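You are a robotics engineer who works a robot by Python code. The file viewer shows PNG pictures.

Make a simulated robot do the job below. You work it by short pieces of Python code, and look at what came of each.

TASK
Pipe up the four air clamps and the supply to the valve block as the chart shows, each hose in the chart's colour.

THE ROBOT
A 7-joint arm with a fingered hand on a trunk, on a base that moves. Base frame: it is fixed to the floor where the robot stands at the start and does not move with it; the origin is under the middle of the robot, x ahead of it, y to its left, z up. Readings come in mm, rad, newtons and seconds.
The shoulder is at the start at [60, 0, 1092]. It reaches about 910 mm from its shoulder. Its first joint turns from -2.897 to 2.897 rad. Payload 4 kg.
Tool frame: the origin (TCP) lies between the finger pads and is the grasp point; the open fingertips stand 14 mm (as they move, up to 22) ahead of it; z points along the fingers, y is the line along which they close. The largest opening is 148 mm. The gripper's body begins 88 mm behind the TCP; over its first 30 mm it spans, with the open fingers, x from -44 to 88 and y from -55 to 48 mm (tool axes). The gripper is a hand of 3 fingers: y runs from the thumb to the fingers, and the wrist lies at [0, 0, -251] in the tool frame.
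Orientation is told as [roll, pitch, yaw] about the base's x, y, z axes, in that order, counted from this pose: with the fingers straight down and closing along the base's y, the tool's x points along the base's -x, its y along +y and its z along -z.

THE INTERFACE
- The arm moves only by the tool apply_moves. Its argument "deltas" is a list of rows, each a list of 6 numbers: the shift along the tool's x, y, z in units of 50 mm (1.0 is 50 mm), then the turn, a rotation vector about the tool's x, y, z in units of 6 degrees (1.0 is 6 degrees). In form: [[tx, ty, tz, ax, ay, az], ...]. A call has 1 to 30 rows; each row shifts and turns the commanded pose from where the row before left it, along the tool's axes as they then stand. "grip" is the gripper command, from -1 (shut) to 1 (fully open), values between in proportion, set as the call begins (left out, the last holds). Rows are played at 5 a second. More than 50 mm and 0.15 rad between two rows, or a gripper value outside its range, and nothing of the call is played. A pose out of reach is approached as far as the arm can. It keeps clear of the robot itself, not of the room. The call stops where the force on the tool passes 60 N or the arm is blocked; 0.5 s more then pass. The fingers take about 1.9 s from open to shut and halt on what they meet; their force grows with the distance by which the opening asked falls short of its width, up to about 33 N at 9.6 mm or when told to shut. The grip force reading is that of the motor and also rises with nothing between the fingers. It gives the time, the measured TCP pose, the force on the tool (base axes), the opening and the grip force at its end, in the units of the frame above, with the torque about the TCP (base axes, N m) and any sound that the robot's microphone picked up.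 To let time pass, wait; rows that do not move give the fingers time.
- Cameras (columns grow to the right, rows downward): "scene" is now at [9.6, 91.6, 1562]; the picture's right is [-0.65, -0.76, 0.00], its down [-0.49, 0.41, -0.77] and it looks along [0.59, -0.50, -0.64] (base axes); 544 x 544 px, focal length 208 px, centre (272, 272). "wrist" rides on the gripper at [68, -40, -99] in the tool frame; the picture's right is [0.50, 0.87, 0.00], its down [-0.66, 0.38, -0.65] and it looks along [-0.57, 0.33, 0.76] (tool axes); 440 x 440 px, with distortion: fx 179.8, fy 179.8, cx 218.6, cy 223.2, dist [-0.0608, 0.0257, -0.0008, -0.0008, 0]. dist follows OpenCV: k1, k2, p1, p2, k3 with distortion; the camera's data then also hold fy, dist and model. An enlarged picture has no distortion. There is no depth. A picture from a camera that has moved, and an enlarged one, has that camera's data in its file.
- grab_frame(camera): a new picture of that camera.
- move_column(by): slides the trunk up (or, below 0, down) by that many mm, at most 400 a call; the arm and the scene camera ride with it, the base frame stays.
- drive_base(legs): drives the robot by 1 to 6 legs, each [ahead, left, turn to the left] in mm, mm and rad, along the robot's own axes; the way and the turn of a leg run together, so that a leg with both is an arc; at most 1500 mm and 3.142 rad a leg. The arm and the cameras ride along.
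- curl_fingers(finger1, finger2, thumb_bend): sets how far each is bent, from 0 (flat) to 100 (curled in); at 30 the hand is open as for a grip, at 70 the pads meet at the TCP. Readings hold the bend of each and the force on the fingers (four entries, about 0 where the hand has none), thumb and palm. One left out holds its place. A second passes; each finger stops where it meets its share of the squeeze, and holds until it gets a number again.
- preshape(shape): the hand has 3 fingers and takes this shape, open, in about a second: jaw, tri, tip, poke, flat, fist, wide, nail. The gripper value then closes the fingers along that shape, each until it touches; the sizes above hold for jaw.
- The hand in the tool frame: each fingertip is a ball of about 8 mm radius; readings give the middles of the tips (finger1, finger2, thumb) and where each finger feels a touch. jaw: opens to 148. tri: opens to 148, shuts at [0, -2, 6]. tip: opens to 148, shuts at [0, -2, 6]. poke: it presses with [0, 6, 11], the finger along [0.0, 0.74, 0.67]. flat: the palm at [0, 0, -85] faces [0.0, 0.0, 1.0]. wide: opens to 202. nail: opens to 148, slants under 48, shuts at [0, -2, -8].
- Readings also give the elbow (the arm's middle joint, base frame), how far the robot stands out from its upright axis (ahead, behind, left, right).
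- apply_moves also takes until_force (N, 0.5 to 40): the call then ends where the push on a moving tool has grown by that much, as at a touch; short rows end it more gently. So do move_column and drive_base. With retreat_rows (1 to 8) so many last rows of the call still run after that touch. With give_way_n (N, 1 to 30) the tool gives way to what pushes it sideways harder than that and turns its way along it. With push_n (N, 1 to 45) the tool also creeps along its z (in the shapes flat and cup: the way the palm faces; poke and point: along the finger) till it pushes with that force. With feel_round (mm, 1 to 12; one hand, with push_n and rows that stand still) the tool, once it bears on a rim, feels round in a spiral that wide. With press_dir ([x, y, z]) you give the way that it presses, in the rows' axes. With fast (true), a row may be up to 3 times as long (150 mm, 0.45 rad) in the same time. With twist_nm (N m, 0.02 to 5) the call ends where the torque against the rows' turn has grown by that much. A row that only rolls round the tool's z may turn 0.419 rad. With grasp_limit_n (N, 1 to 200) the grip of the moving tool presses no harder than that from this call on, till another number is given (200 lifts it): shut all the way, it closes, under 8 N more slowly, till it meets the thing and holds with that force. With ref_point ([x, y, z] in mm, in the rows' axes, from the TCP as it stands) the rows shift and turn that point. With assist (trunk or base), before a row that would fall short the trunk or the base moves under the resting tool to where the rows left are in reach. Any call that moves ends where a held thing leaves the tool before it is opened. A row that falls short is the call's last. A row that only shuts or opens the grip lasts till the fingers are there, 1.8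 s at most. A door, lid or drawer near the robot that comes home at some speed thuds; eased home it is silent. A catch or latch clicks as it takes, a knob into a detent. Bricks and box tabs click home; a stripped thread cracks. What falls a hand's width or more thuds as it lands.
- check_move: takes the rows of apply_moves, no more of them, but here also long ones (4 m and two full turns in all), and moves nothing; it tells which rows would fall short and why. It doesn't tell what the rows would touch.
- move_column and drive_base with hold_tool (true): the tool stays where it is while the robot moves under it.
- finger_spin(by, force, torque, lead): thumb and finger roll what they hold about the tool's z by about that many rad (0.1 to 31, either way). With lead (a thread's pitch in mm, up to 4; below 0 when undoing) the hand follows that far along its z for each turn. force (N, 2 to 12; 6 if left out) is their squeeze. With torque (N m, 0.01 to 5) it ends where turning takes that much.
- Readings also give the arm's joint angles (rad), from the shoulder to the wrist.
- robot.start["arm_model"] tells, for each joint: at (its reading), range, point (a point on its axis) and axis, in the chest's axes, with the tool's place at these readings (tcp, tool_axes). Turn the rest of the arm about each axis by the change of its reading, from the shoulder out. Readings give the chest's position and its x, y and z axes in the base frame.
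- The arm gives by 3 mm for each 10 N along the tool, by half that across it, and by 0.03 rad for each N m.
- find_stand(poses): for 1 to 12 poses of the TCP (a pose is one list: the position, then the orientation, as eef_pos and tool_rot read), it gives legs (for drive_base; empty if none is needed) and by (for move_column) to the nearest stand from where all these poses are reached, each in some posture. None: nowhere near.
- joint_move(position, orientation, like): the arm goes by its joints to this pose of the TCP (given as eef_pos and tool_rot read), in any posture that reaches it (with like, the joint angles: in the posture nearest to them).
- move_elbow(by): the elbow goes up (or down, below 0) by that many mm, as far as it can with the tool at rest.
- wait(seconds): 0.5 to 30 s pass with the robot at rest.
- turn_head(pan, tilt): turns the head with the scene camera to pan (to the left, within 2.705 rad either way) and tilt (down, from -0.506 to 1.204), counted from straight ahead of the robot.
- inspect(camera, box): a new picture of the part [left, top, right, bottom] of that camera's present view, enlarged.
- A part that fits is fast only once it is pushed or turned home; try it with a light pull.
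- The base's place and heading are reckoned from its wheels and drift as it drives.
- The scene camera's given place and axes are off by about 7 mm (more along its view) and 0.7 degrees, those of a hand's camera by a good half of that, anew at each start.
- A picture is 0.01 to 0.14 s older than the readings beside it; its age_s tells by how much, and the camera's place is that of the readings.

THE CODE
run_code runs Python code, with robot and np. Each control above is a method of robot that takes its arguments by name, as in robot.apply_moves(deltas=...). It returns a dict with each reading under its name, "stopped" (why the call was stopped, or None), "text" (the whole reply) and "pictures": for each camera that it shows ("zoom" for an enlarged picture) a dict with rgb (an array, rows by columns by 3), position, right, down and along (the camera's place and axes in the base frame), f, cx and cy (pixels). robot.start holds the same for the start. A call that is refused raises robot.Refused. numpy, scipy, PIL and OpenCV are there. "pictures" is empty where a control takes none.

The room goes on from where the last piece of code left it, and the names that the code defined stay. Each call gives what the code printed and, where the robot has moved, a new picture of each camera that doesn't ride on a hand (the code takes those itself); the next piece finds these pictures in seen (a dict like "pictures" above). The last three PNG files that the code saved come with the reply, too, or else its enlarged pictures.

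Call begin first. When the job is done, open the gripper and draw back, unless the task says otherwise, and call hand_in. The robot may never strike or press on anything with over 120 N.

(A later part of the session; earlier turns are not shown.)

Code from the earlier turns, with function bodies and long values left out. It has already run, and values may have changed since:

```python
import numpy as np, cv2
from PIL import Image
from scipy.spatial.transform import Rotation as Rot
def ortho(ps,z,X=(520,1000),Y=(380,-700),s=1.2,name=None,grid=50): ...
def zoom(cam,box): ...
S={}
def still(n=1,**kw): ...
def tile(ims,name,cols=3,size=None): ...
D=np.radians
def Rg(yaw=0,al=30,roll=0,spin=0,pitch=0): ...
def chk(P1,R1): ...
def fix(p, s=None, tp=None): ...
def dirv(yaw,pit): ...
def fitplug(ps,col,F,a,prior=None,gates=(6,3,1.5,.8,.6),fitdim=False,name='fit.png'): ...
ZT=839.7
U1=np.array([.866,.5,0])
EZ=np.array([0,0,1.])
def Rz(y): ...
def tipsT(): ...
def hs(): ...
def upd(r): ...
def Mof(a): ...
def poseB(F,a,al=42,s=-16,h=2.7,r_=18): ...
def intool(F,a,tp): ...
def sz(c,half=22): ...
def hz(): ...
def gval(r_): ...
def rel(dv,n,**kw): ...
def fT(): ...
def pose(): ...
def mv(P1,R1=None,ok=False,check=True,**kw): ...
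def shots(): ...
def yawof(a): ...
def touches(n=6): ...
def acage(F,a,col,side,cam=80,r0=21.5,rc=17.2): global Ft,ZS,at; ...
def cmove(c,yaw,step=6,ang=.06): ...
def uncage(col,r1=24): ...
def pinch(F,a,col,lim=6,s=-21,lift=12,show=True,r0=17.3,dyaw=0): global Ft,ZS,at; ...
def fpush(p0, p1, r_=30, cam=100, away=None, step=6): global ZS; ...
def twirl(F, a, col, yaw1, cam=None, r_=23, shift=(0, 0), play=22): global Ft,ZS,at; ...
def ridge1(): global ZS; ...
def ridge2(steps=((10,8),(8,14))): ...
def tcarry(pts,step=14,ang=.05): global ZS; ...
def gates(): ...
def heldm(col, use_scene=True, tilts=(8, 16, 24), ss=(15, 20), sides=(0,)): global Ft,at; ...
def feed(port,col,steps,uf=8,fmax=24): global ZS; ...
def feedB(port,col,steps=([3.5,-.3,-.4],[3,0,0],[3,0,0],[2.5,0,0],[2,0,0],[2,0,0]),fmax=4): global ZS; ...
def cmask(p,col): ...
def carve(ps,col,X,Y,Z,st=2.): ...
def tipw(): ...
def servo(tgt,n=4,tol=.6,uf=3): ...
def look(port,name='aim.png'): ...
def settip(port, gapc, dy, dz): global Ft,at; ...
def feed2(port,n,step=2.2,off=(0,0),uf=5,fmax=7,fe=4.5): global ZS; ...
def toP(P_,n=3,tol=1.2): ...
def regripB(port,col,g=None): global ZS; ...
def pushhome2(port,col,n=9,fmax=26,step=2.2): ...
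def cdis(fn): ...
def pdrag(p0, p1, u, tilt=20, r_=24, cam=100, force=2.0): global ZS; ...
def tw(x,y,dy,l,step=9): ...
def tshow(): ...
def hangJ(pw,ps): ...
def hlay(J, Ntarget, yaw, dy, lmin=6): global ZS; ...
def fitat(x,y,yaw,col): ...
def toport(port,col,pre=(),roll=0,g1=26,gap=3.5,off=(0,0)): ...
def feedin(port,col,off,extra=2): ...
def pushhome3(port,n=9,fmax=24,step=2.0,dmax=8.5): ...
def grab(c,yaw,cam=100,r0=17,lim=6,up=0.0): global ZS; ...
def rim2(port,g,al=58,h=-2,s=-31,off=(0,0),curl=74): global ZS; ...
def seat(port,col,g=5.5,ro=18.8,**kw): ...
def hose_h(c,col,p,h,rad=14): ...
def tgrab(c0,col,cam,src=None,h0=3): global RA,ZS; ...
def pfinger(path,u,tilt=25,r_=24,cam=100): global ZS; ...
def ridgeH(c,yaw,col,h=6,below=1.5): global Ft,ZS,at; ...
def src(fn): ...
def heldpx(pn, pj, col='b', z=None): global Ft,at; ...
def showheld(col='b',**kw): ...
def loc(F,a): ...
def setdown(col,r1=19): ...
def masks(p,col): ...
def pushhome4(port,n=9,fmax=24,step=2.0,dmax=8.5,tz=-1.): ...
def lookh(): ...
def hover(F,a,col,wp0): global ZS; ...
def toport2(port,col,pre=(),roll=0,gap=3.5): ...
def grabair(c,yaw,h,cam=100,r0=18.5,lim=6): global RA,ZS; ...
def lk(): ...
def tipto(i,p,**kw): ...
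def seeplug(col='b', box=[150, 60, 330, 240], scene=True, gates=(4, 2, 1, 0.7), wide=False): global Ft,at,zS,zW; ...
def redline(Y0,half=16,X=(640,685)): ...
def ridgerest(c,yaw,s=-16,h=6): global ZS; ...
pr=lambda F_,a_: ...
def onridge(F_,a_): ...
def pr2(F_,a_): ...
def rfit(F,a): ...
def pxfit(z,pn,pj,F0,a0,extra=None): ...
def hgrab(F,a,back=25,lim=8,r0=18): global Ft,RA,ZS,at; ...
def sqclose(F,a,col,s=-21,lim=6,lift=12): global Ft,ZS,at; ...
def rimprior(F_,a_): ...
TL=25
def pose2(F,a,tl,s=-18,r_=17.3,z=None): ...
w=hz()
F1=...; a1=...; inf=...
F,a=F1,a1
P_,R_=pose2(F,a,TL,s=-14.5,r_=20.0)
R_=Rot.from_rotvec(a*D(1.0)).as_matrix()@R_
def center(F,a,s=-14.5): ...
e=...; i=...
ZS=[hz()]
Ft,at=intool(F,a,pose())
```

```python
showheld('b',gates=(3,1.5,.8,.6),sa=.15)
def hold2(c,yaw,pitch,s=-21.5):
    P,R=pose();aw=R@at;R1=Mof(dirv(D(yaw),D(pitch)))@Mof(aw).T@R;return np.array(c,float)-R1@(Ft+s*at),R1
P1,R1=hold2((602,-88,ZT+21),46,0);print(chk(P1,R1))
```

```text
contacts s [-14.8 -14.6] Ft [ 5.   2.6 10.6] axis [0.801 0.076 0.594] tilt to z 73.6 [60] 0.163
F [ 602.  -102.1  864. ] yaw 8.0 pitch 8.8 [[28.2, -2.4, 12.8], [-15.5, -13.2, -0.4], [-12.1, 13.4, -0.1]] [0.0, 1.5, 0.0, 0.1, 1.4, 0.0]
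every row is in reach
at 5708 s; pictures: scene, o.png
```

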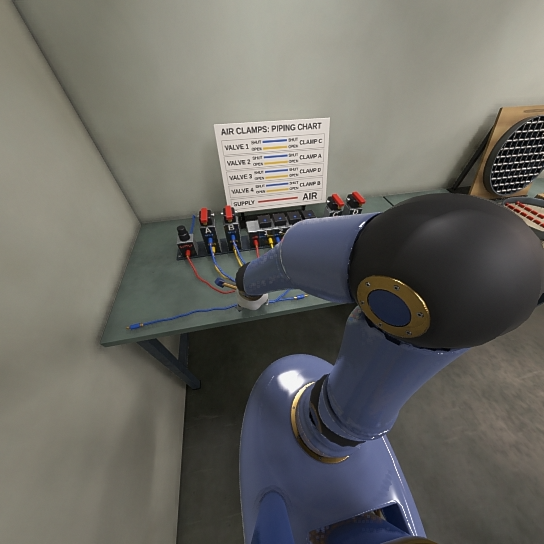

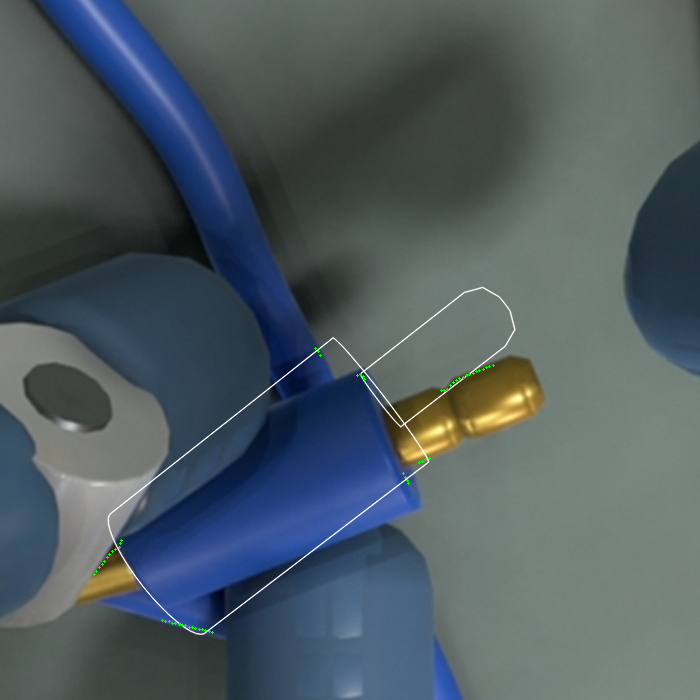

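```python
P,R=pose();tp=tipsT()[1:].mean(0);best=None;w=hz()
for yw in (-12,-7,-2):
  for pt in (4,10):
    a0=dirv(D(yw),D(pt));F0=tp+15*a0
    def pr(F_,a_):
        d=tp-F_;e=d-(d@a_)*a_;return np.r_[e/.7,(a_-a0)/.2]
    Fn,an,inf=fitplug([w],'b',F0,a0,prior=pr,gates=(4,2,1,.6),name=None);print(yw,pt,Fn.round(1),round(yawof(an),1),round(np.degrees(np.arcsin(an[2])),1),inf['n'],inf['rms'])
    if best is None or inf['n'][0]>best[2]['n'][0]: best=(Fn,an,inf)
Fn,an,inf=best;Ft,at=intool(Fn,an,(P,R));print(loc(Fn,an),S['finger forces']);Image.fromarray(inf['ims'][0][60:760,100:800]).resize((500,500)).save('o.png')
```

```text
-12 4 [ 601.6 -105.4  864.6] -6.7 12.6 [160] 0.157
-12 10 [ 601.6 -105.4  864.6] -6.7 12.7 [160] 0.157
-7 4 [ 601.6 -105.4  864.6] -6.7 12.6 [160] 0.157
-7 10 [ 601.6 -105.4  864.6] -6.7 12.6 [160] 0.157
-2 4 [ 601.6 -105.4  864.6] -6.7 12.6 [160] 0.157
-2 10 [ 601.6 -105.4  864.6] -6.7 12.6 [160] 0.157
[[28.7, 7.6, 10.4], [-11.8, -13.4, -0.8], [-15.1, 13.2, 0.8]] [0.0, 1.5, 0.0, 0.1, 1.4, 0.0]
at 5708 s; pictures: o.png
```

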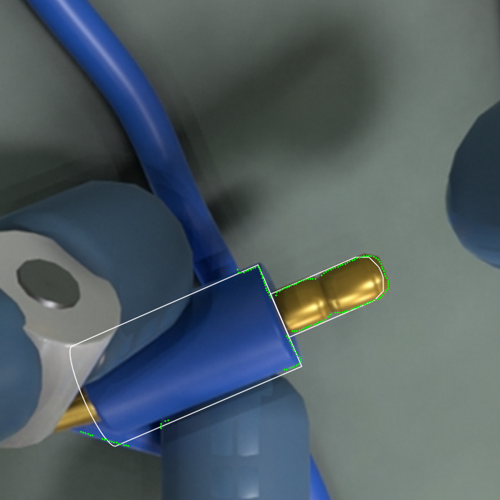

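```python
ZS=[hz()]
for c_,yw,pt in [((588,-100,ZT+23),12,5),((595,-95,ZT+23),30,0),((601,-89,ZT+21),46,0)]:
    mv(*hold2(c_,yw,pt),step=3,ang=.035);still(1);print(S['finger forces']);ZS.append(hz())
tile([z_['rgb'] for z_ in ZS],'t.png',4,330)
```

```text
[0.1, 1.5, 0.0, 0.1, 1.6, 0.1]
[0.0, 1.4, 0.0, 0.0, 1.5, 0.0]
[0.0, 1.4, 0.0, 0.0, 1.5, 0.0]
at 5716 s; pictures: scene, t.png
```

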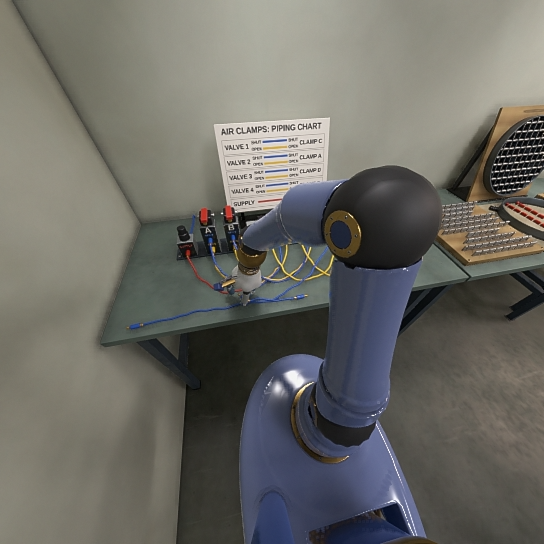

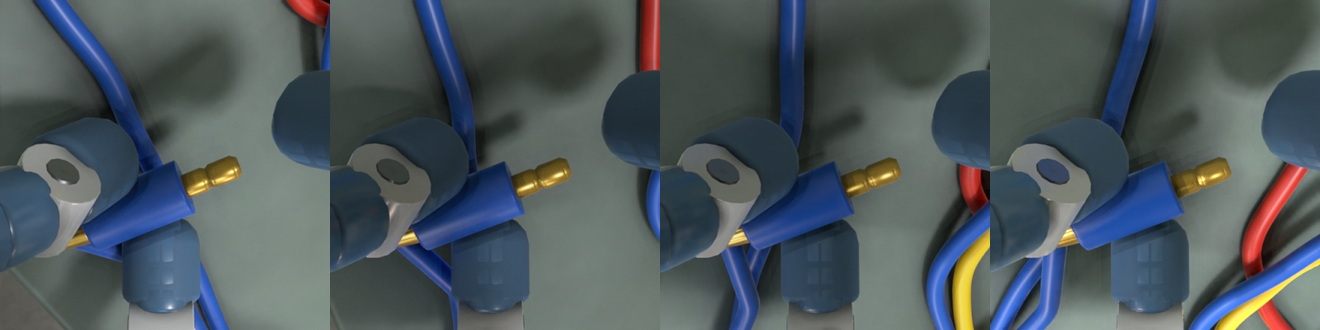

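```python
still(1);w=fix(zoom('wrist',[140,120,300,280]))
def omark(ps,z,X,Y,s,pts,name='o.png'):
    o=np.ascontiguousarray(ortho(ps,z,X,Y,s)).astype(np.uint8)
    for p,c_ in pts: cv2.circle(o,(int((Y[0]-p[1])*s),int((X[1]-p[0])*s)),4,c_,-1)
    Image.fromarray(o).save(name)
P,R=pose();Fw=P+R@Ft;aw=R@at;print(Fw.round(1),yawof(aw),np.degrees(np.arcsin(aw[2])),(Fw-21.5*aw).round(1),tipsT().round(1))
omark([w],ZT+3,(565,650),(-30,-140),8,[(Fw,(255,0,0)),(Fw-21.5*aw,(0,255,0)),(Fw-26*aw,(255,0,0))]+[(t,(255,255,0)) for t in tipsT()])
```

```text
[617.2 -73.5 860.5] 45.926382741246805 -0.04662585038919612 [602.2 -89.  860.5] [[631.7 -47.7 870.9]
 [617.9 -92.3 859.2]
 [597.2 -75.2 861.4]]
at 5716 s; pictures: scene, o.png
```

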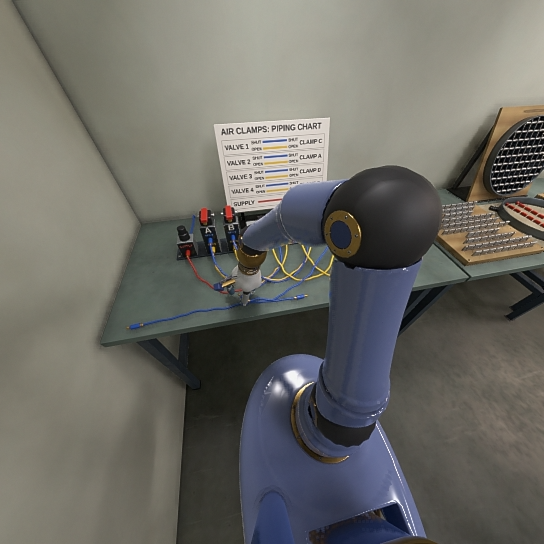

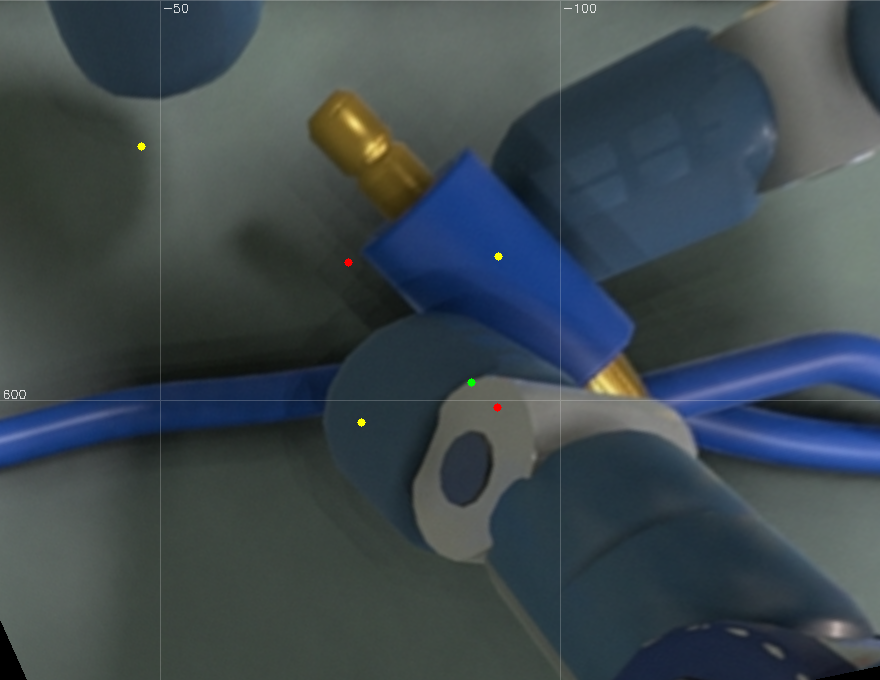

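```python
C0=np.array([600.4,-89.3]);ZS=[]
mv(*hold2((C0[0],C0[1],ZT+17),46,-3),step=2,ang=.03);still(1)
for i in range(8):
    P,R=pose();cc=P+R@(Ft-21.5*at);e=C0-cc[:2];rel([np.clip(e[0]*.5,-.8,.8),np.clip(e[1]*.5,-.8,.8),-1.0],2);still(1)
    P,R=pose();cc=P+R@(Ft-21.5*at);print((cc-[0,0,ZT]).round(1),fT(),S['finger forces'])
    if cc[2]-ZT<13.3 or fT()[2]>1.3: break
ZS.append(hz());tile([z_['rgb'] for z_ in ZS],'t.png',1,440)
```

```text
[598.7 -89.8  16.3] [ 1.3  0.1 -0.4] [0.0, 1.4, 0.0, 0.0, 1.5, 0.1]
[600.  -88.5  14.3] [-0.   0.9 -0.2] [0.0, 1.4, 0.0, 0.0, 1.5, 0.0]
[600.1 -88.3  13.9] [ 0.6  1.  -1.2] [0.0, 1.4, 0.1, 0.1, 1.5, 0.1]
[601.3 -89.7  12.3] [-0.3 -0.1  0.5] [0.0, 1.6, 0.1, 0.0, 1.8, 0.0]
at 5721 s; pictures: scene, t.png
```

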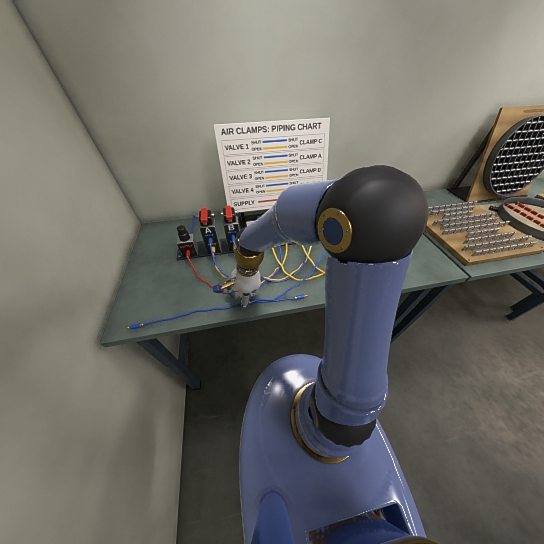

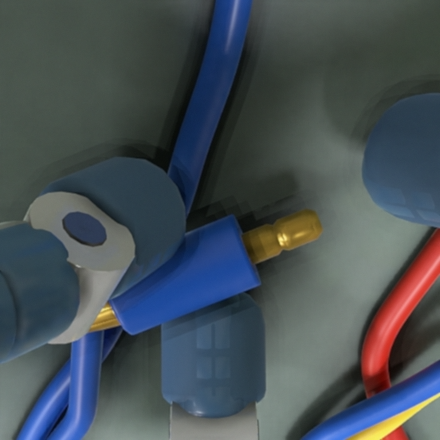

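```python
P,R=pose();Fw=P+R@Ft;aw=R@at;ZS=[hz()]
upd(robot.curl_fingers(finger2=64.6,thumb_bend=65.3));still(2);hs();print(loc(Fw,aw));w=hz();ZS.append(w)
def tailprior(F_,a_): return np.r_[(F_[2]-7*np.sqrt(1-a_[2]**2)-ZT)/.4,(a_[2]-np.sin(D(-15)))/.08]
a0=dirv(D(46),D(-14));F0=Fw-21.5*aw+21.5*a0
Fn,an,inf=fitplug([w],'b',F0,a0,prior=tailprior,gates=(4,2,1,.6),name=None);print(Fn.round(1),round(yawof(an),1),round(np.degrees(np.arcsin(an[2])),1),inf['n'],inf['rms'],loc(Fn,an))
tile([ZS[0]['rgb'],inf['ims'][0]],'t.png',2,500)
```

```text
bend [54.0, 64.0, 65.0] ff [0.0, 0.1, 0.0, 0.1, 0.1, 0.0] gf 0.0 tips [[31.5, 18.2, 6.3], [-17.1, 9.7, 6.1], [-0.4, -17.2, 6.1]] touch None
[[28.6, 7.4, 10.2], [-13.1, -16.5, -0.7], [-17.6, 14.8, 1.1]]
[619.2 -75.3 846.1] 42.4 -16.5 [198] 0.145 [[22.1, 12.0, 20.9], [-14.3, -14.5, 0.8], [-20.9, 16.4, 0.9]]
at 5723 s; pictures: scene, t.png
```

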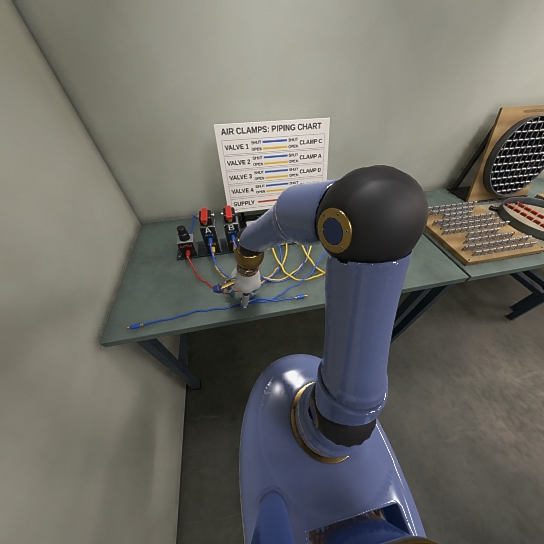

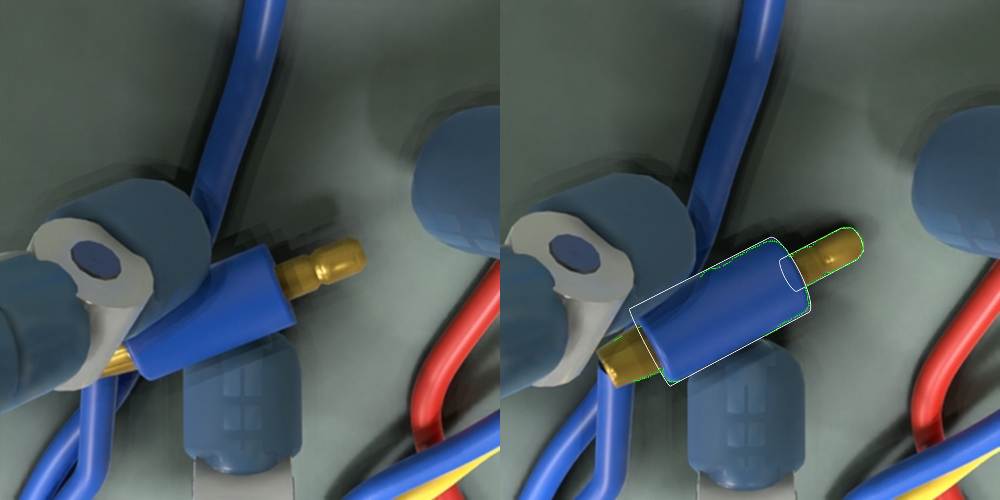

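```python
F,a=Fn,an
from scipy.spatial.transform import Slerp
def midto(tg,R1,n=2):
    # bring the middle of the two side tips to tg with hand turn R1
    m=np.array(S['fingertips'])[1:].mean(0);mv(tg-R1@m,R1,step=1.5,ang=.02,until_force=4);still(1)
P,R=pose();R_=poseB(F,a,44,s=-21,h=0,r_=17.8)[1];sl=Slerp([0,1],Rot.from_matrix([R,R_]));m0=tipsT()[1:].mean(0);m1=F+Mof(a)@np.array([-20.5,.6,0.3]);ZS=[hz()]
for u in (.25,.5,.75,1):
    midto(m0+(m1-m0)*u,sl(u).as_matrix());print(loc(F,a),S['finger forces'],fT());ZS.append(hz())
w=ZS[-1];Fn,an,inf=fitplug([w],'b',F,a,prior=tailprior,gates=(3,1.5,.8,.6),name=None);print(Fn.round(1),round(yawof(an),1),round(np.degrees(np.arcsin(an[2])),1),inf['n'],inf['rms'],loc(Fn,an),(tipsT()[:,2]-ZT).round(1))
tile([z_['rgb'] for z_ in ZS[1:-1]]+[inf['ims'][0]],'t.png',4,330)
```

```text
[[20.5, 10.1, 25.6], [-15.7, -14.2, 2.5], [-20.7, 17.1, 2.6]] [0.0, 0.0, 0.0, 0.0, 0.0, 0.0] [0.1 0.5 0.6]
[[18.3, 6.9, 26.8], [-17.4, -14.8, 0.4], [-20.3, 16.8, 0.6]] [0.0, 0.1, 0.0, 0.0, 0.0, 0.0] [ 0.8  1.  -0.3]
[[14.2, 4.7, 27.5], [-20.5, -14.6, -1.7], [-22.1, 17.3, -1.2]] [0.1, 0.0, 0.0, 0.1, 0.1, 0.1] [-0.3  1.  -0.6]
[[11.5, 0.1, 33.1], [-22.0, -16.7, 1.0], [-21.7, 15.3, 1.9]] [0.0, 0.0, 0.0, 0.0, 0.1, 0.1] [-0.5  0.5 -1.1]
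[622.3 -72.2 846.5] 47.4 -15.0 [35] 0.162 [[8.1, -1.5, 31.2], [-27.5, -14.7, -0.3], [-24.5, 17.1, 1.4]] [34.8 13.6 14.4]
at 5730 s; pictures: scene, t.png
```

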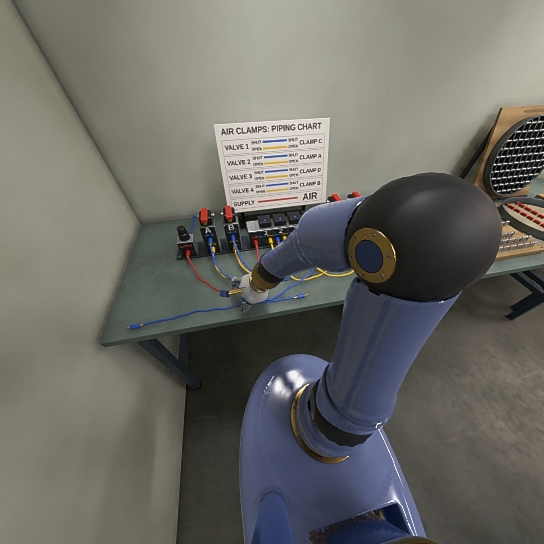

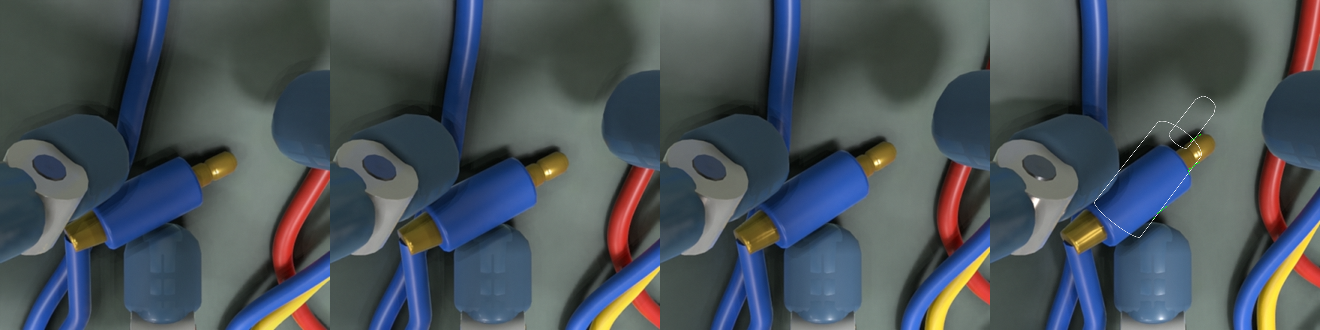

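```python
def multifit(w,F,a,prior,lats=(-4,-2,0,2),yws=(-6,0,6),gates=(3,1.5,.8,.6)):
    best=None;M=Mof(a)
    for l in lats:
        for dy in yws:
            a0=Rz(D(dy))@a;F0=F+M[:,1]*l
            Fn,an,inf=fitplug([w],'b',F0,a0,prior=prior,gates=gates,name=None)
            if best is None or inf['n'][0]>best[2]['n'][0]: best=(Fn,an,inf)
    Fn,an,inf=best;print(Fn.round(1),round(yawof(an),1),round(np.degrees(np.arcsin(an[2])),1),inf['n'],inf['rms'],loc(Fn,an),(tipsT()[:,2]-ZT).round(1));return best
still(1);w=hz();Fn,an,inf=multifit(w,F,a,tailprior)
Image.fromarray(inf['ims'][0][60:760,100:800]).save('o.png')
```

```text
[621.9 -79.7 846.5] 29.9 -13.6 [171] 0.128 [[12.6, 9.6, 31.9], [-18.0, -15.7, 2.7], [-24.4, 15.7, 2.0]] [34.8 13.6 14.4]
at 5730 s; pictures: scene, o.png
```

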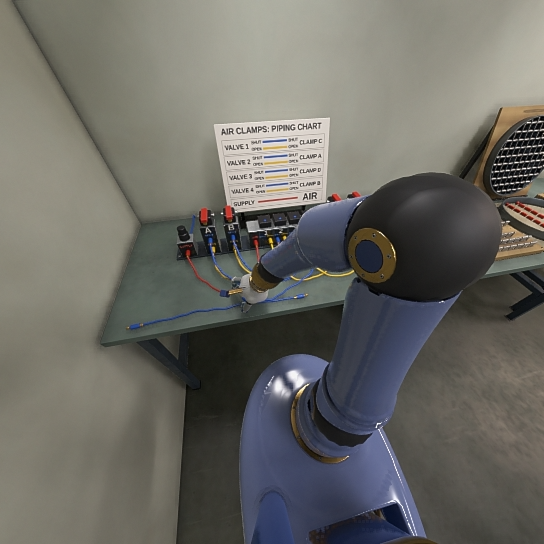

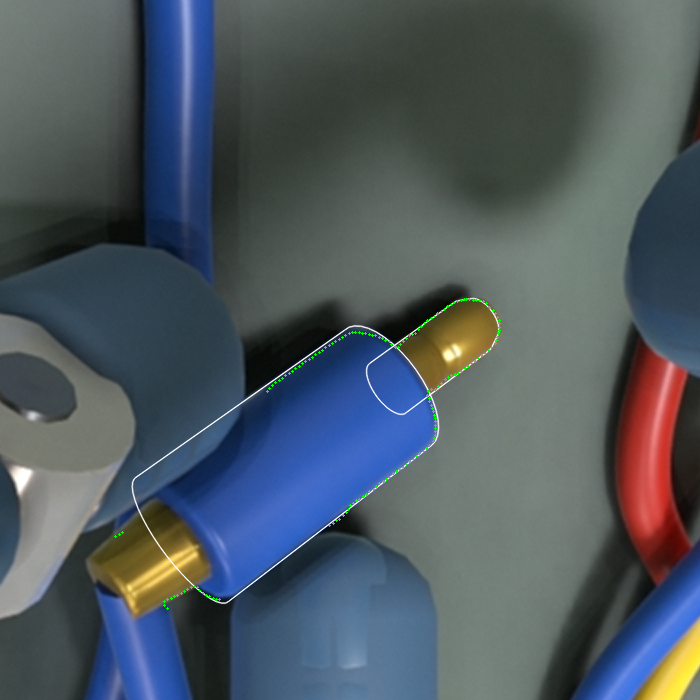

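```python
F,a=Fn,an
R_=Rot.from_rotvec(a*D(4.0)).as_matrix()@Rg(39,29,0,-30)
print(chk(pose()[0]-[0,0,4],R_))
m1=F+Mof(a)@np.array([-21.5,.8,1.5]);midto(m1,R_);print(loc(F,a),S['finger forces'],fT());ZS=[hz()]
for i in range(7):
    l=np.array(loc(F,a))[1:].mean(0);e=Mof(a)@np.array([-21.5-l[0],.8-l[1],0]);rel([np.clip(e[0]*.5,-.7,.7),np.clip(e[1]*.5,-.7,.7),-1.0],2);still(1);ff=S['finger forces']
    print(loc(F,a)[1:],(tipsT()[1:,2]-ZT).round(1),ff,fT())
    if max(ff[1],ff[4])>.9 or fT()[2]>2.2 or min(ff[1],ff[4])>.3: break
w=hz();Fn,an,inf=multifit(w,F,a,tailprior,lats=(-2,0,2),yws=(-5,0,5));print(S.get('touch'))
Image.fromarray(inf['ims'][0][60:760,100:800]).save('o.png')
```

```text
every row is in reach
[[12.5, 5.9, 33.4], [-18.7, -14.9, 1.3], [-23.3, 16.7, 3.3]] [0.0, 0.1, 0.0, 0.0, 0.0, 0.1] [-0.6 -0.5  0.3]
[[-18.3, -14.7, -1.4], [-21.8, 17.5, 0.9]] [ 9.7 12.8] [0.0, 0.1, 0.0, 0.1, 0.1, 0.0] [-1.3  0.7  0.4]
[[-17.9, -13.5, -1.0], [-21.5, 18.6, 1.3]] [10.  13.1] [0.0, 0.0, 0.0, 0.0, 0.1, 0.0] [-0.1  0.4  0.2]
[[-18.8, -13.3, -2.5], [-21.7, 17.4, -1.2]] [ 8.7 10.6] [0.0, 1.8, 0.1, 0.0, 0.1, 0.0] [0.4 1.3 3.3]
[619.6 -80.2 846.3] 28.0 -14.5 [164] 0.14 [[14.6, 6.2, 29.3], [-16.1, -14.5, -2.0], [-20.0, 16.1, -1.0]] [31.4  8.7 10.6]
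[None, [-16.8, 3.1, 13.6], None]
at 5735 s; pictures: scene, o.png
```

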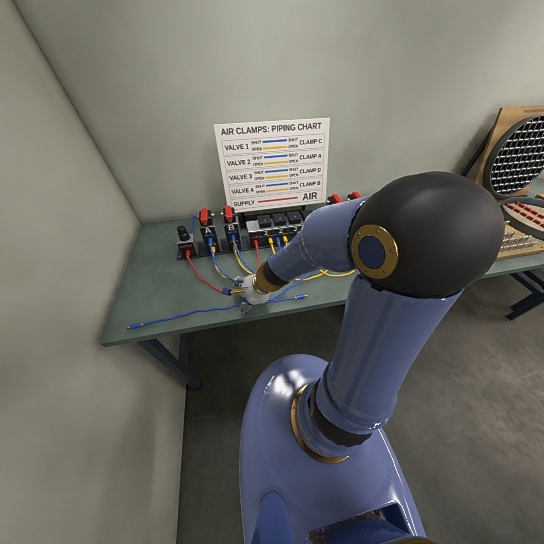

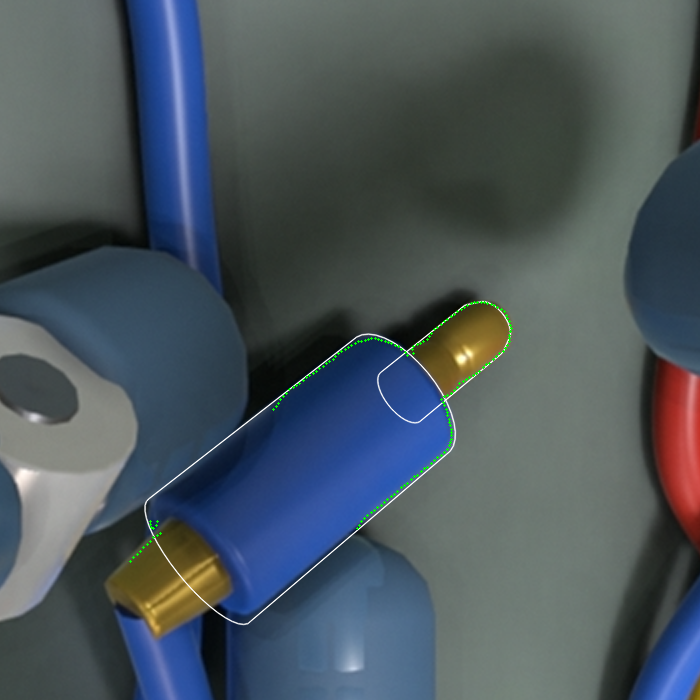

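```python
F,a=Fn,an
R_=Rot.from_rotvec(a*D(2.5)).as_matrix()@Rg(34.5,28,0,-30)
m1=F+Mof(a)@np.array([-21.0,.9,0]);m1[2]=ZT+10.8
m=np.array(S['fingertips'])[1:].mean(0);t=chk(m1-R_@m-[0,0,2],R_);print(t)
if t.startswith('every'):
    midto(m1,R_);print(loc(F,a),S['finger forces'],fT(),S['joint angles'])
    for i in range(6):
        l=np.array(loc(F,a))[1:].mean(0);e=Mof(a)@np.array([-21-l[0],.9-l[1],0]);rel([np.clip(e[0]*.5,-.7,.7),np.clip(e[1]*.5,-.7,.7),-.8],2);still(1);ff=S['finger forces']
        print(loc(F,a)[1:],(tipsT()[1:,2]-ZT).round(1),ff,fT())
        if max(ff[1],ff[4])>.6 or fT()[2]>2.2 or min(ff[1],ff[4])>.3: break
    w=hz();Fn,an,inf=multifit(w,F,a,tailprior,lats=(-2,0,2),yws=(-5,0,5));print(S.get('touch'))
    Image.fromarray(inf['ims'][0][60:760,100:800]).save('o.png')
```

```text
every row is in reach
[[12.6, 4.4, 29.2], [-18.9, -14.5, -2.7], [-22.0, 16.4, -0.5]] [0.0, 0.0, 0.0, 0.0, 0.0, 0.1] [-0.6  0.2  1. ] [0.278, 0.075, 0.545, 2.471, 0.812, 0.218, -0.045]
[[-20.0, -14.3, -1.0], [-22.0, 16.4, -0.5]] [10.6 11.6] [0.0, 0.0, 0.0, 0.1, 0.0, 0.0] [-1.   0.3  0. ]
[[-20.5, -14.3, -1.2], [-22.5, 16.4, -0.6]] [10.6 11.6] [0.0, 0.3, 0.0, 0.0, 0.0, 0.0] [0.4 0.1 0.5]
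[[-21.6, -15.6, -2.0], [-23.2, 15.7, -1.8]] [10.1 10.7] [0.1, 2.2, 0.0, 0.0, 0.4, 0.1] [-0.   0.1  2.6]
[617.  -84.7 846.5] 24.2 -10.0 [159] 0.111 [[17.4, 7.9, 27.4], [-16.5, -14.1, 0.4], [-20.1, 17.1, 0.5]] [30.8 10.1 10.7]
[None, [-17.1, 4.5, 13.6], [-5.3, -17.7, 14.1]]
at 5741 s; pictures: scene, o.png
```

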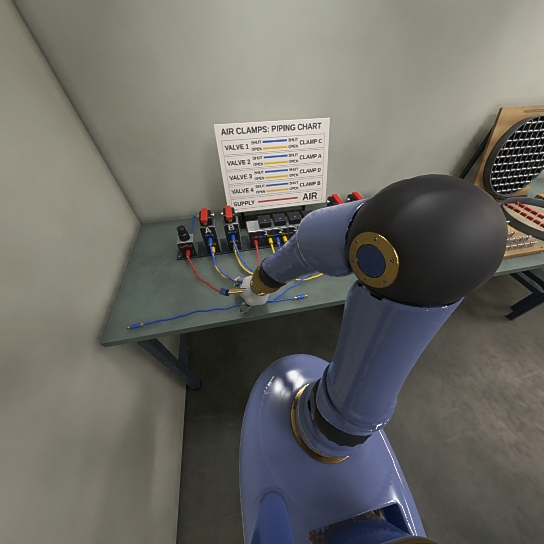

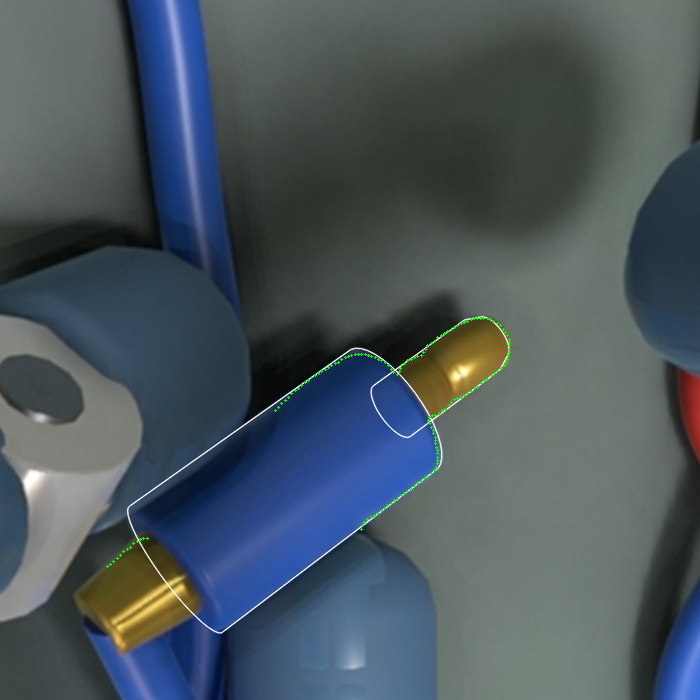

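```python
F,a=Fn,an
w2=fix(zoom('wrist',[130,100,310,280]))
omark([w2],ZT+3,(565,675),(-30,-140),7,[(F,(255,0,0)),(F-21.5*a,(0,255,0)),(F-26*a,(255,0,0))]+[(t,(255,255,0)) for t in tipsT()])
print(S['joint angles'])
```

```text
[0.283, 0.077, 0.548, 2.475, 0.827, 0.215, -0.061]
at 5741 s; pictures: o.png
```

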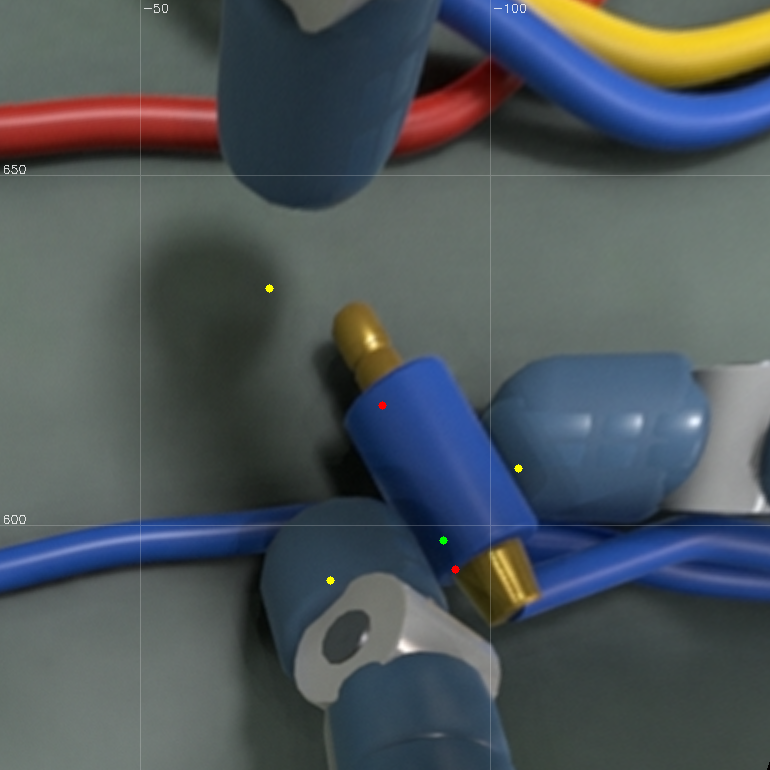

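```python
ZS=[hz()]
rel([0,0,.5],1)
still(1,grasp_limit_n=9);upd(robot.curl_fingers(finger2=72,thumb_bend=72));still(1);hs();ZS.append(hz())
Ft,at=intool(F+[-1,.5,1.5],dirv(D(27),D(-14)),pose())
rel([1,1,12],5);still(1);hs();ZS.append(hz())
tile([z_['rgb'] for z_ in ZS],'t.png',3,440)
```

```text
bend [54.0, 64.0, 69.0] ff [0.1, 10.2, 0.0, 0.0, 7.1, 0.0] gf 8.8 tips [[31.5, 18.2, 6.3], [-13.5, 14.8, 7.3], [0.1, -7.3, 5.6]] touch [None, [-11.2, 9.5, 9.2], [-3.1, -1.1, 4.1]]
bend [54.0, 62.0, 70.0] ff [0.0, 2.9, 0.1, 0.0, 3.0, 0.0] gf 3.8 tips [[31.5, 18.2, 6.3], [-18.4, 11.6, 9.3], [0.1, -7.2, 5.9]] touch [None, [-13.3, 8.1, 8.4], [-4.2, -2.2, 4.6]]
at 5746 s; pictures: scene, t.png
```

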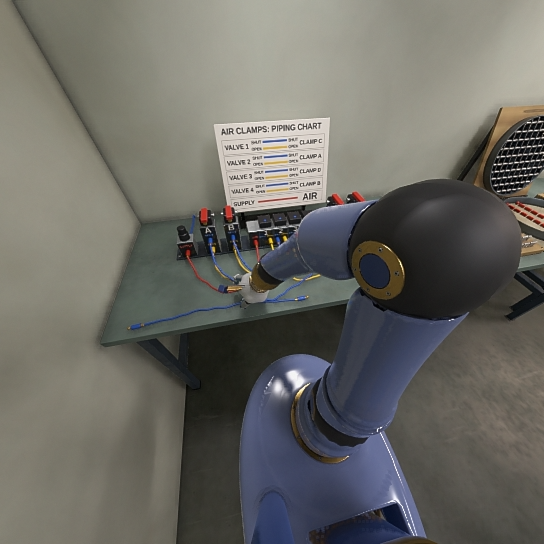

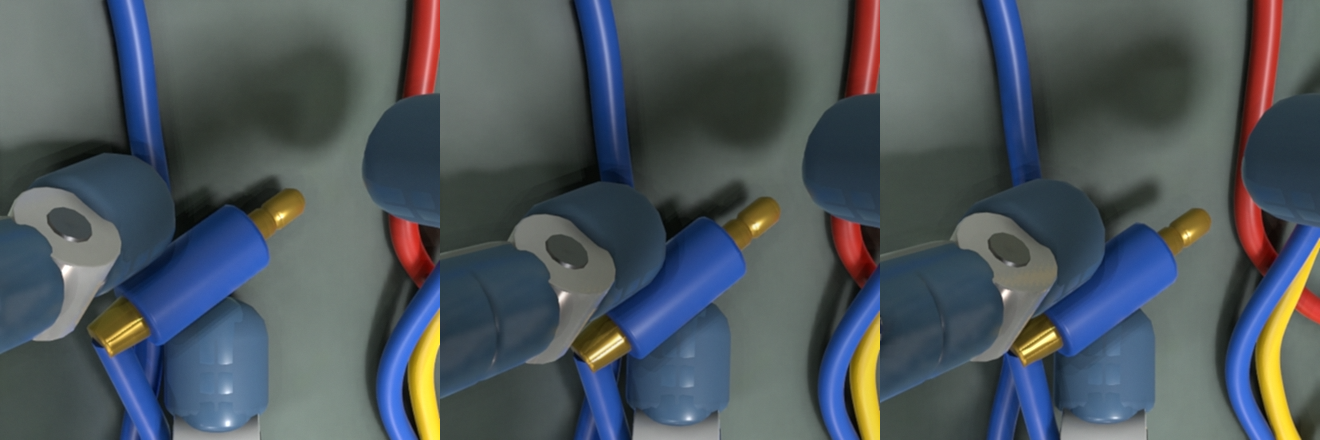

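```python
def heldmulti(lats=(-6,-3,0),yws=(-8,0,8),pts=(0,),scene=False):
    global Ft,at
    w=hz();P,R=w['tp'];F0=P+R@Ft;a0=R@at;T_=np.array([x for x in S['touch'] if x]);Tw=P+T_@R.T;best=None;M=Mof(a0)
    ps=[w]+([sz(F0-8*a0,14)] if scene else [])
    def pr(F_,a_):
        d=Tw-F_;return np.r_[(F_-F0)/8,(a_-a0)/.25,(np.linalg.norm(d-np.outer(d@a_,a_),axis=1)-7)/.6]
    for l in lats:
        for dy in yws:
            for dp in pts:
                a1=dirv(D(yawof(a0)+dy),np.arcsin(a0[2])+D(dp));Fn,an,inf=fitplug(ps,'b',F0+M[:,1]*l,a1,prior=pr,gates=(3,1.5,.8,.6),name=None)
                if best is None or sum(inf['n'])>sum(best[2]['n']): best=(Fn,an,inf)
    Fn,an,inf=best;Ft,at=intool(Fn,an,(P,R))
    print(Fn.round(1),'yaw',round(yawof(an),1),'pitch',round(np.degrees(np.arcsin(an[2])),1),inf['n'],inf['rms'],'tips',loc(Fn,an),'touch',((Tw-Fn)@Mof(an)).round(1).tolist(),'AL',round(90-np.degrees(np.arccos(at[2])),1),S['finger forces'])
    Image.fromarray(inf['ims'][0][60:760,100:800]).save('o.png')
still(1);heldmulti();hs()
```

```text
[624.5 -87.7 859.5] yaw 21.2 pitch -11.0 [128] 0.157 tips [[14.4, 15.3, 24.4], [-14.6, -11.3, -7.1], [-17.5, 13.2, 0.7]] touch [[-13.8, -6.6, -3.4], [-17.5, 7.8, 0.5]] AL 37.6 [0.0, 3.0, 0.1, 0.0, 3.1, 0.0]
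bend [54.0, 62.0, 71.0] ff [0.0, 3.0, 0.1, 0.0, 3.1, 0.0] gf 3.3 tips [[31.5, 18.2, 6.3], [-18.4, 11.6, 9.3], [0.0, -6.0, 5.0]] touch [None, [-13.2, 9.5, 8.6], [-3.9, -2.3, 5.4]]
at 5747 s; pictures: scene, o.png
```

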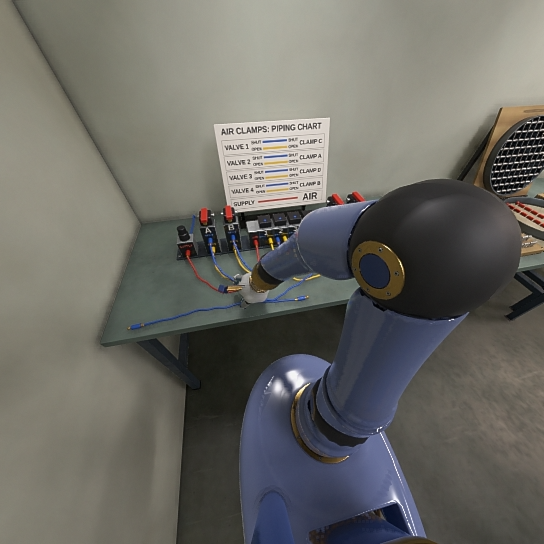

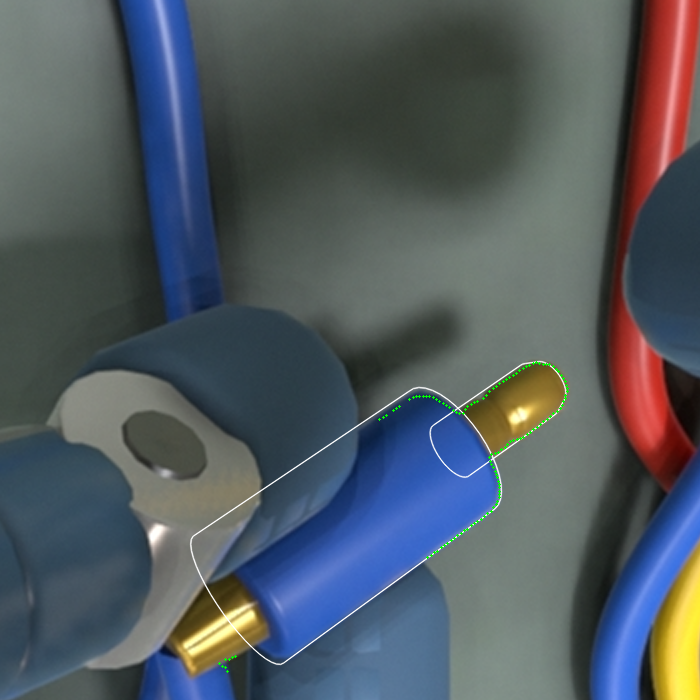

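```python
def hold3(c,yaw,pitch,roll=0,s=-22.5):
    P,R=pose();aw=R@at;a1=dirv(D(yaw),D(pitch));R1=Rot.from_rotvec(a1*D(roll)).as_matrix()@Mof(a1)@Mof(aw).T@R;return np.array(c,float)-R1@(Ft+s*at),R1
C0=np.array([599.8,-92.]);ZS=[hz()]
for c_,yw,pt,ro in [((606,-88,ZT+25),34,-9,-4),((611,-79,ZT+24),44,-8,-5),((605,-86,ZT+22),44,-8,0),((600,-92,ZT+20),44,-8,0)]:
    mv(*hold3(c_,yw,pt,ro),step=3,ang=.035);still(1);print(S['finger forces'],S['bend'],(tipsT()[:,2]-ZT).round(1));ZS.append(hz())
heldmulti(lats=(-2,0,2),yws=(-5,0,5))
tile([z_['rgb'] for z_ in ZS],'t.png',5,270)
```

```text
[0.0, 3.0, 0.1, 0.0, 2.8, 0.0] [54.0, 62.0, 71.0] [45.6 20.9 27.3]
[0.0, 2.9, 0.0, 0.0, 3.0, 0.0] [54.0, 62.0, 71.0] [39.4 16.8 21. ]
[0.1, 2.9, 0.0, 0.0, 3.0, 0.0] [54.0, 62.0, 71.0] [39.  16.4 20.6]
[0.0, 3.0, 0.1, 0.1, 3.0, 0.1] [54.0, 62.0, 71.0] [37.4 15.  19.2]
[615.6 -78.6 857.1] yaw 46.3 pitch -7.4 [129] 0.153 tips [[15.8, 18.1, 22.2], [-14.6, -12.0, -4.4], [-16.5, 13.4, -0.4]] touch [[-13.3, -7.0, -2.1], [-16.9, 7.5, 0.3]] AL 36.8 [0.0, 3.0, 0.1, 0.1, 3.0, 0.1]
at 5758 s; pictures: scene, o.png, t.png
```

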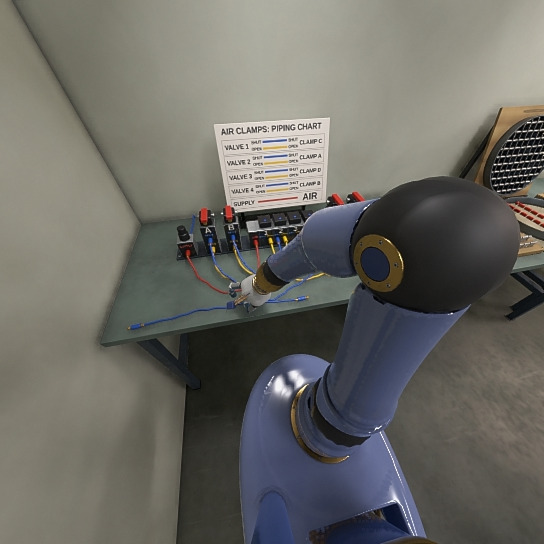

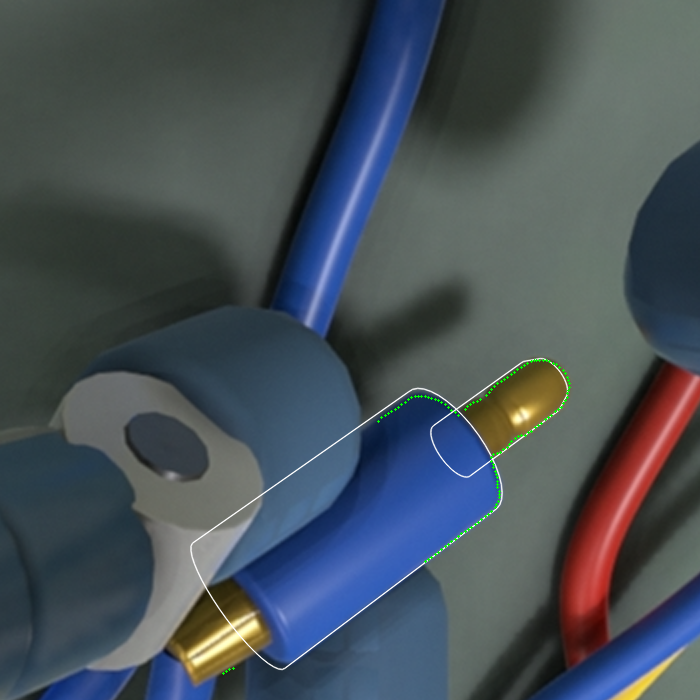

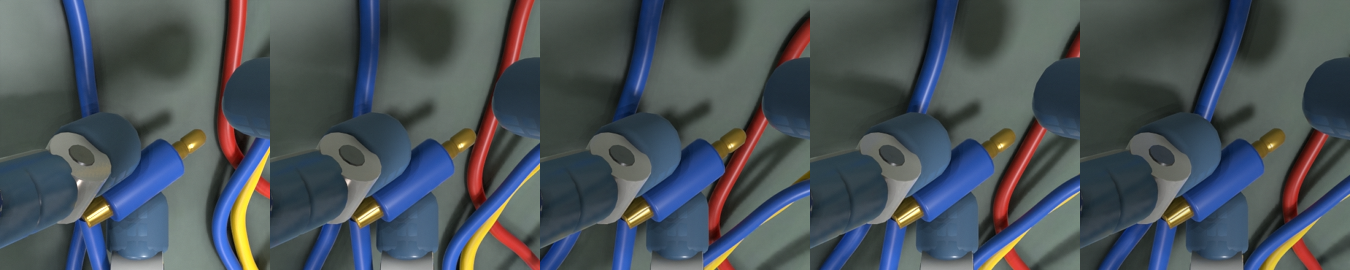

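```python
for i in range(9):
    P,R=pose();cc=P+R@(Ft-22.5*at);e=C0-cc[:2];rel([np.clip(e[0]*.5,-.8,.8),np.clip(e[1]*.5,-.8,.8),-1.0],2);still(1)
    P,R=pose();cc=P+R@(Ft-22.5*at);print((cc-[0,0,ZT]).round(1),(tipsT()[1:,2]-ZT).round(1),fT(),S['finger forces'])
    if cc[2]-ZT<14.6 or fT()[2]>1.6: break
w2=fix(zoom('wrist',[130,100,310,280]));Fw=P+R@Ft;aw=R@at
omark([w2],ZT+3,(565,675),(-30,-140),7,[(Fw,(255,0,0)),(Fw-22.5*aw,(0,255,0)),(Fw-26*aw,(255,0,0))]+[(t,(255,255,0)) for t in tipsT()])
```

```text
[598.5 -91.3  20.5] [15.1 19.3] [-0.9  0.4  0. ] [0.0, 3.0, 0.0, 0.0, 2.8, 0.0]
[601.2 -91.7  19.9] [14.5 18.7] [-0.5  0.9 -0.8] [0.0, 2.9, 0.0, 0.0, 3.1, 0.0]
[599.9 -91.7  17.7] [12.3 16.5] [-0.2  0.5  0. ] [0.1, 2.9, 0.1, 0.0, 2.9, 0.0]
[599.9 -91.7  17.6] [12.2 16.4] [-0.1  0.4  0.7] [0.1, 3.0, 0.0, 0.0, 2.9, 0.0]
[601.5 -94.2  17.1] [11.7 15.9] [-0.5 -0.1 -0.1] [0.1, 2.9, 0.1, 0.0, 3.1, 0.0]
[600.8 -91.2  15.7] [10.3 14.5] [ 0.6 -0.6 -0.1] [0.0, 2.8, 0.0, 0.0, 2.9, 0.0]
[599.1 -92.6  14.6] [10.  14.8] [-0.1 -0.  -0.2] [0.0, 4.9, 0.0, 0.0, 3.7, 0.0]
[598.1 -91.8  14. ] [ 9.4 14.6] [-1.8  0.7  2. ] [0.0, 6.5, 0.0, 0.1, 5.0, 0.0]
at 5767 s; pictures: scene, o.png
```

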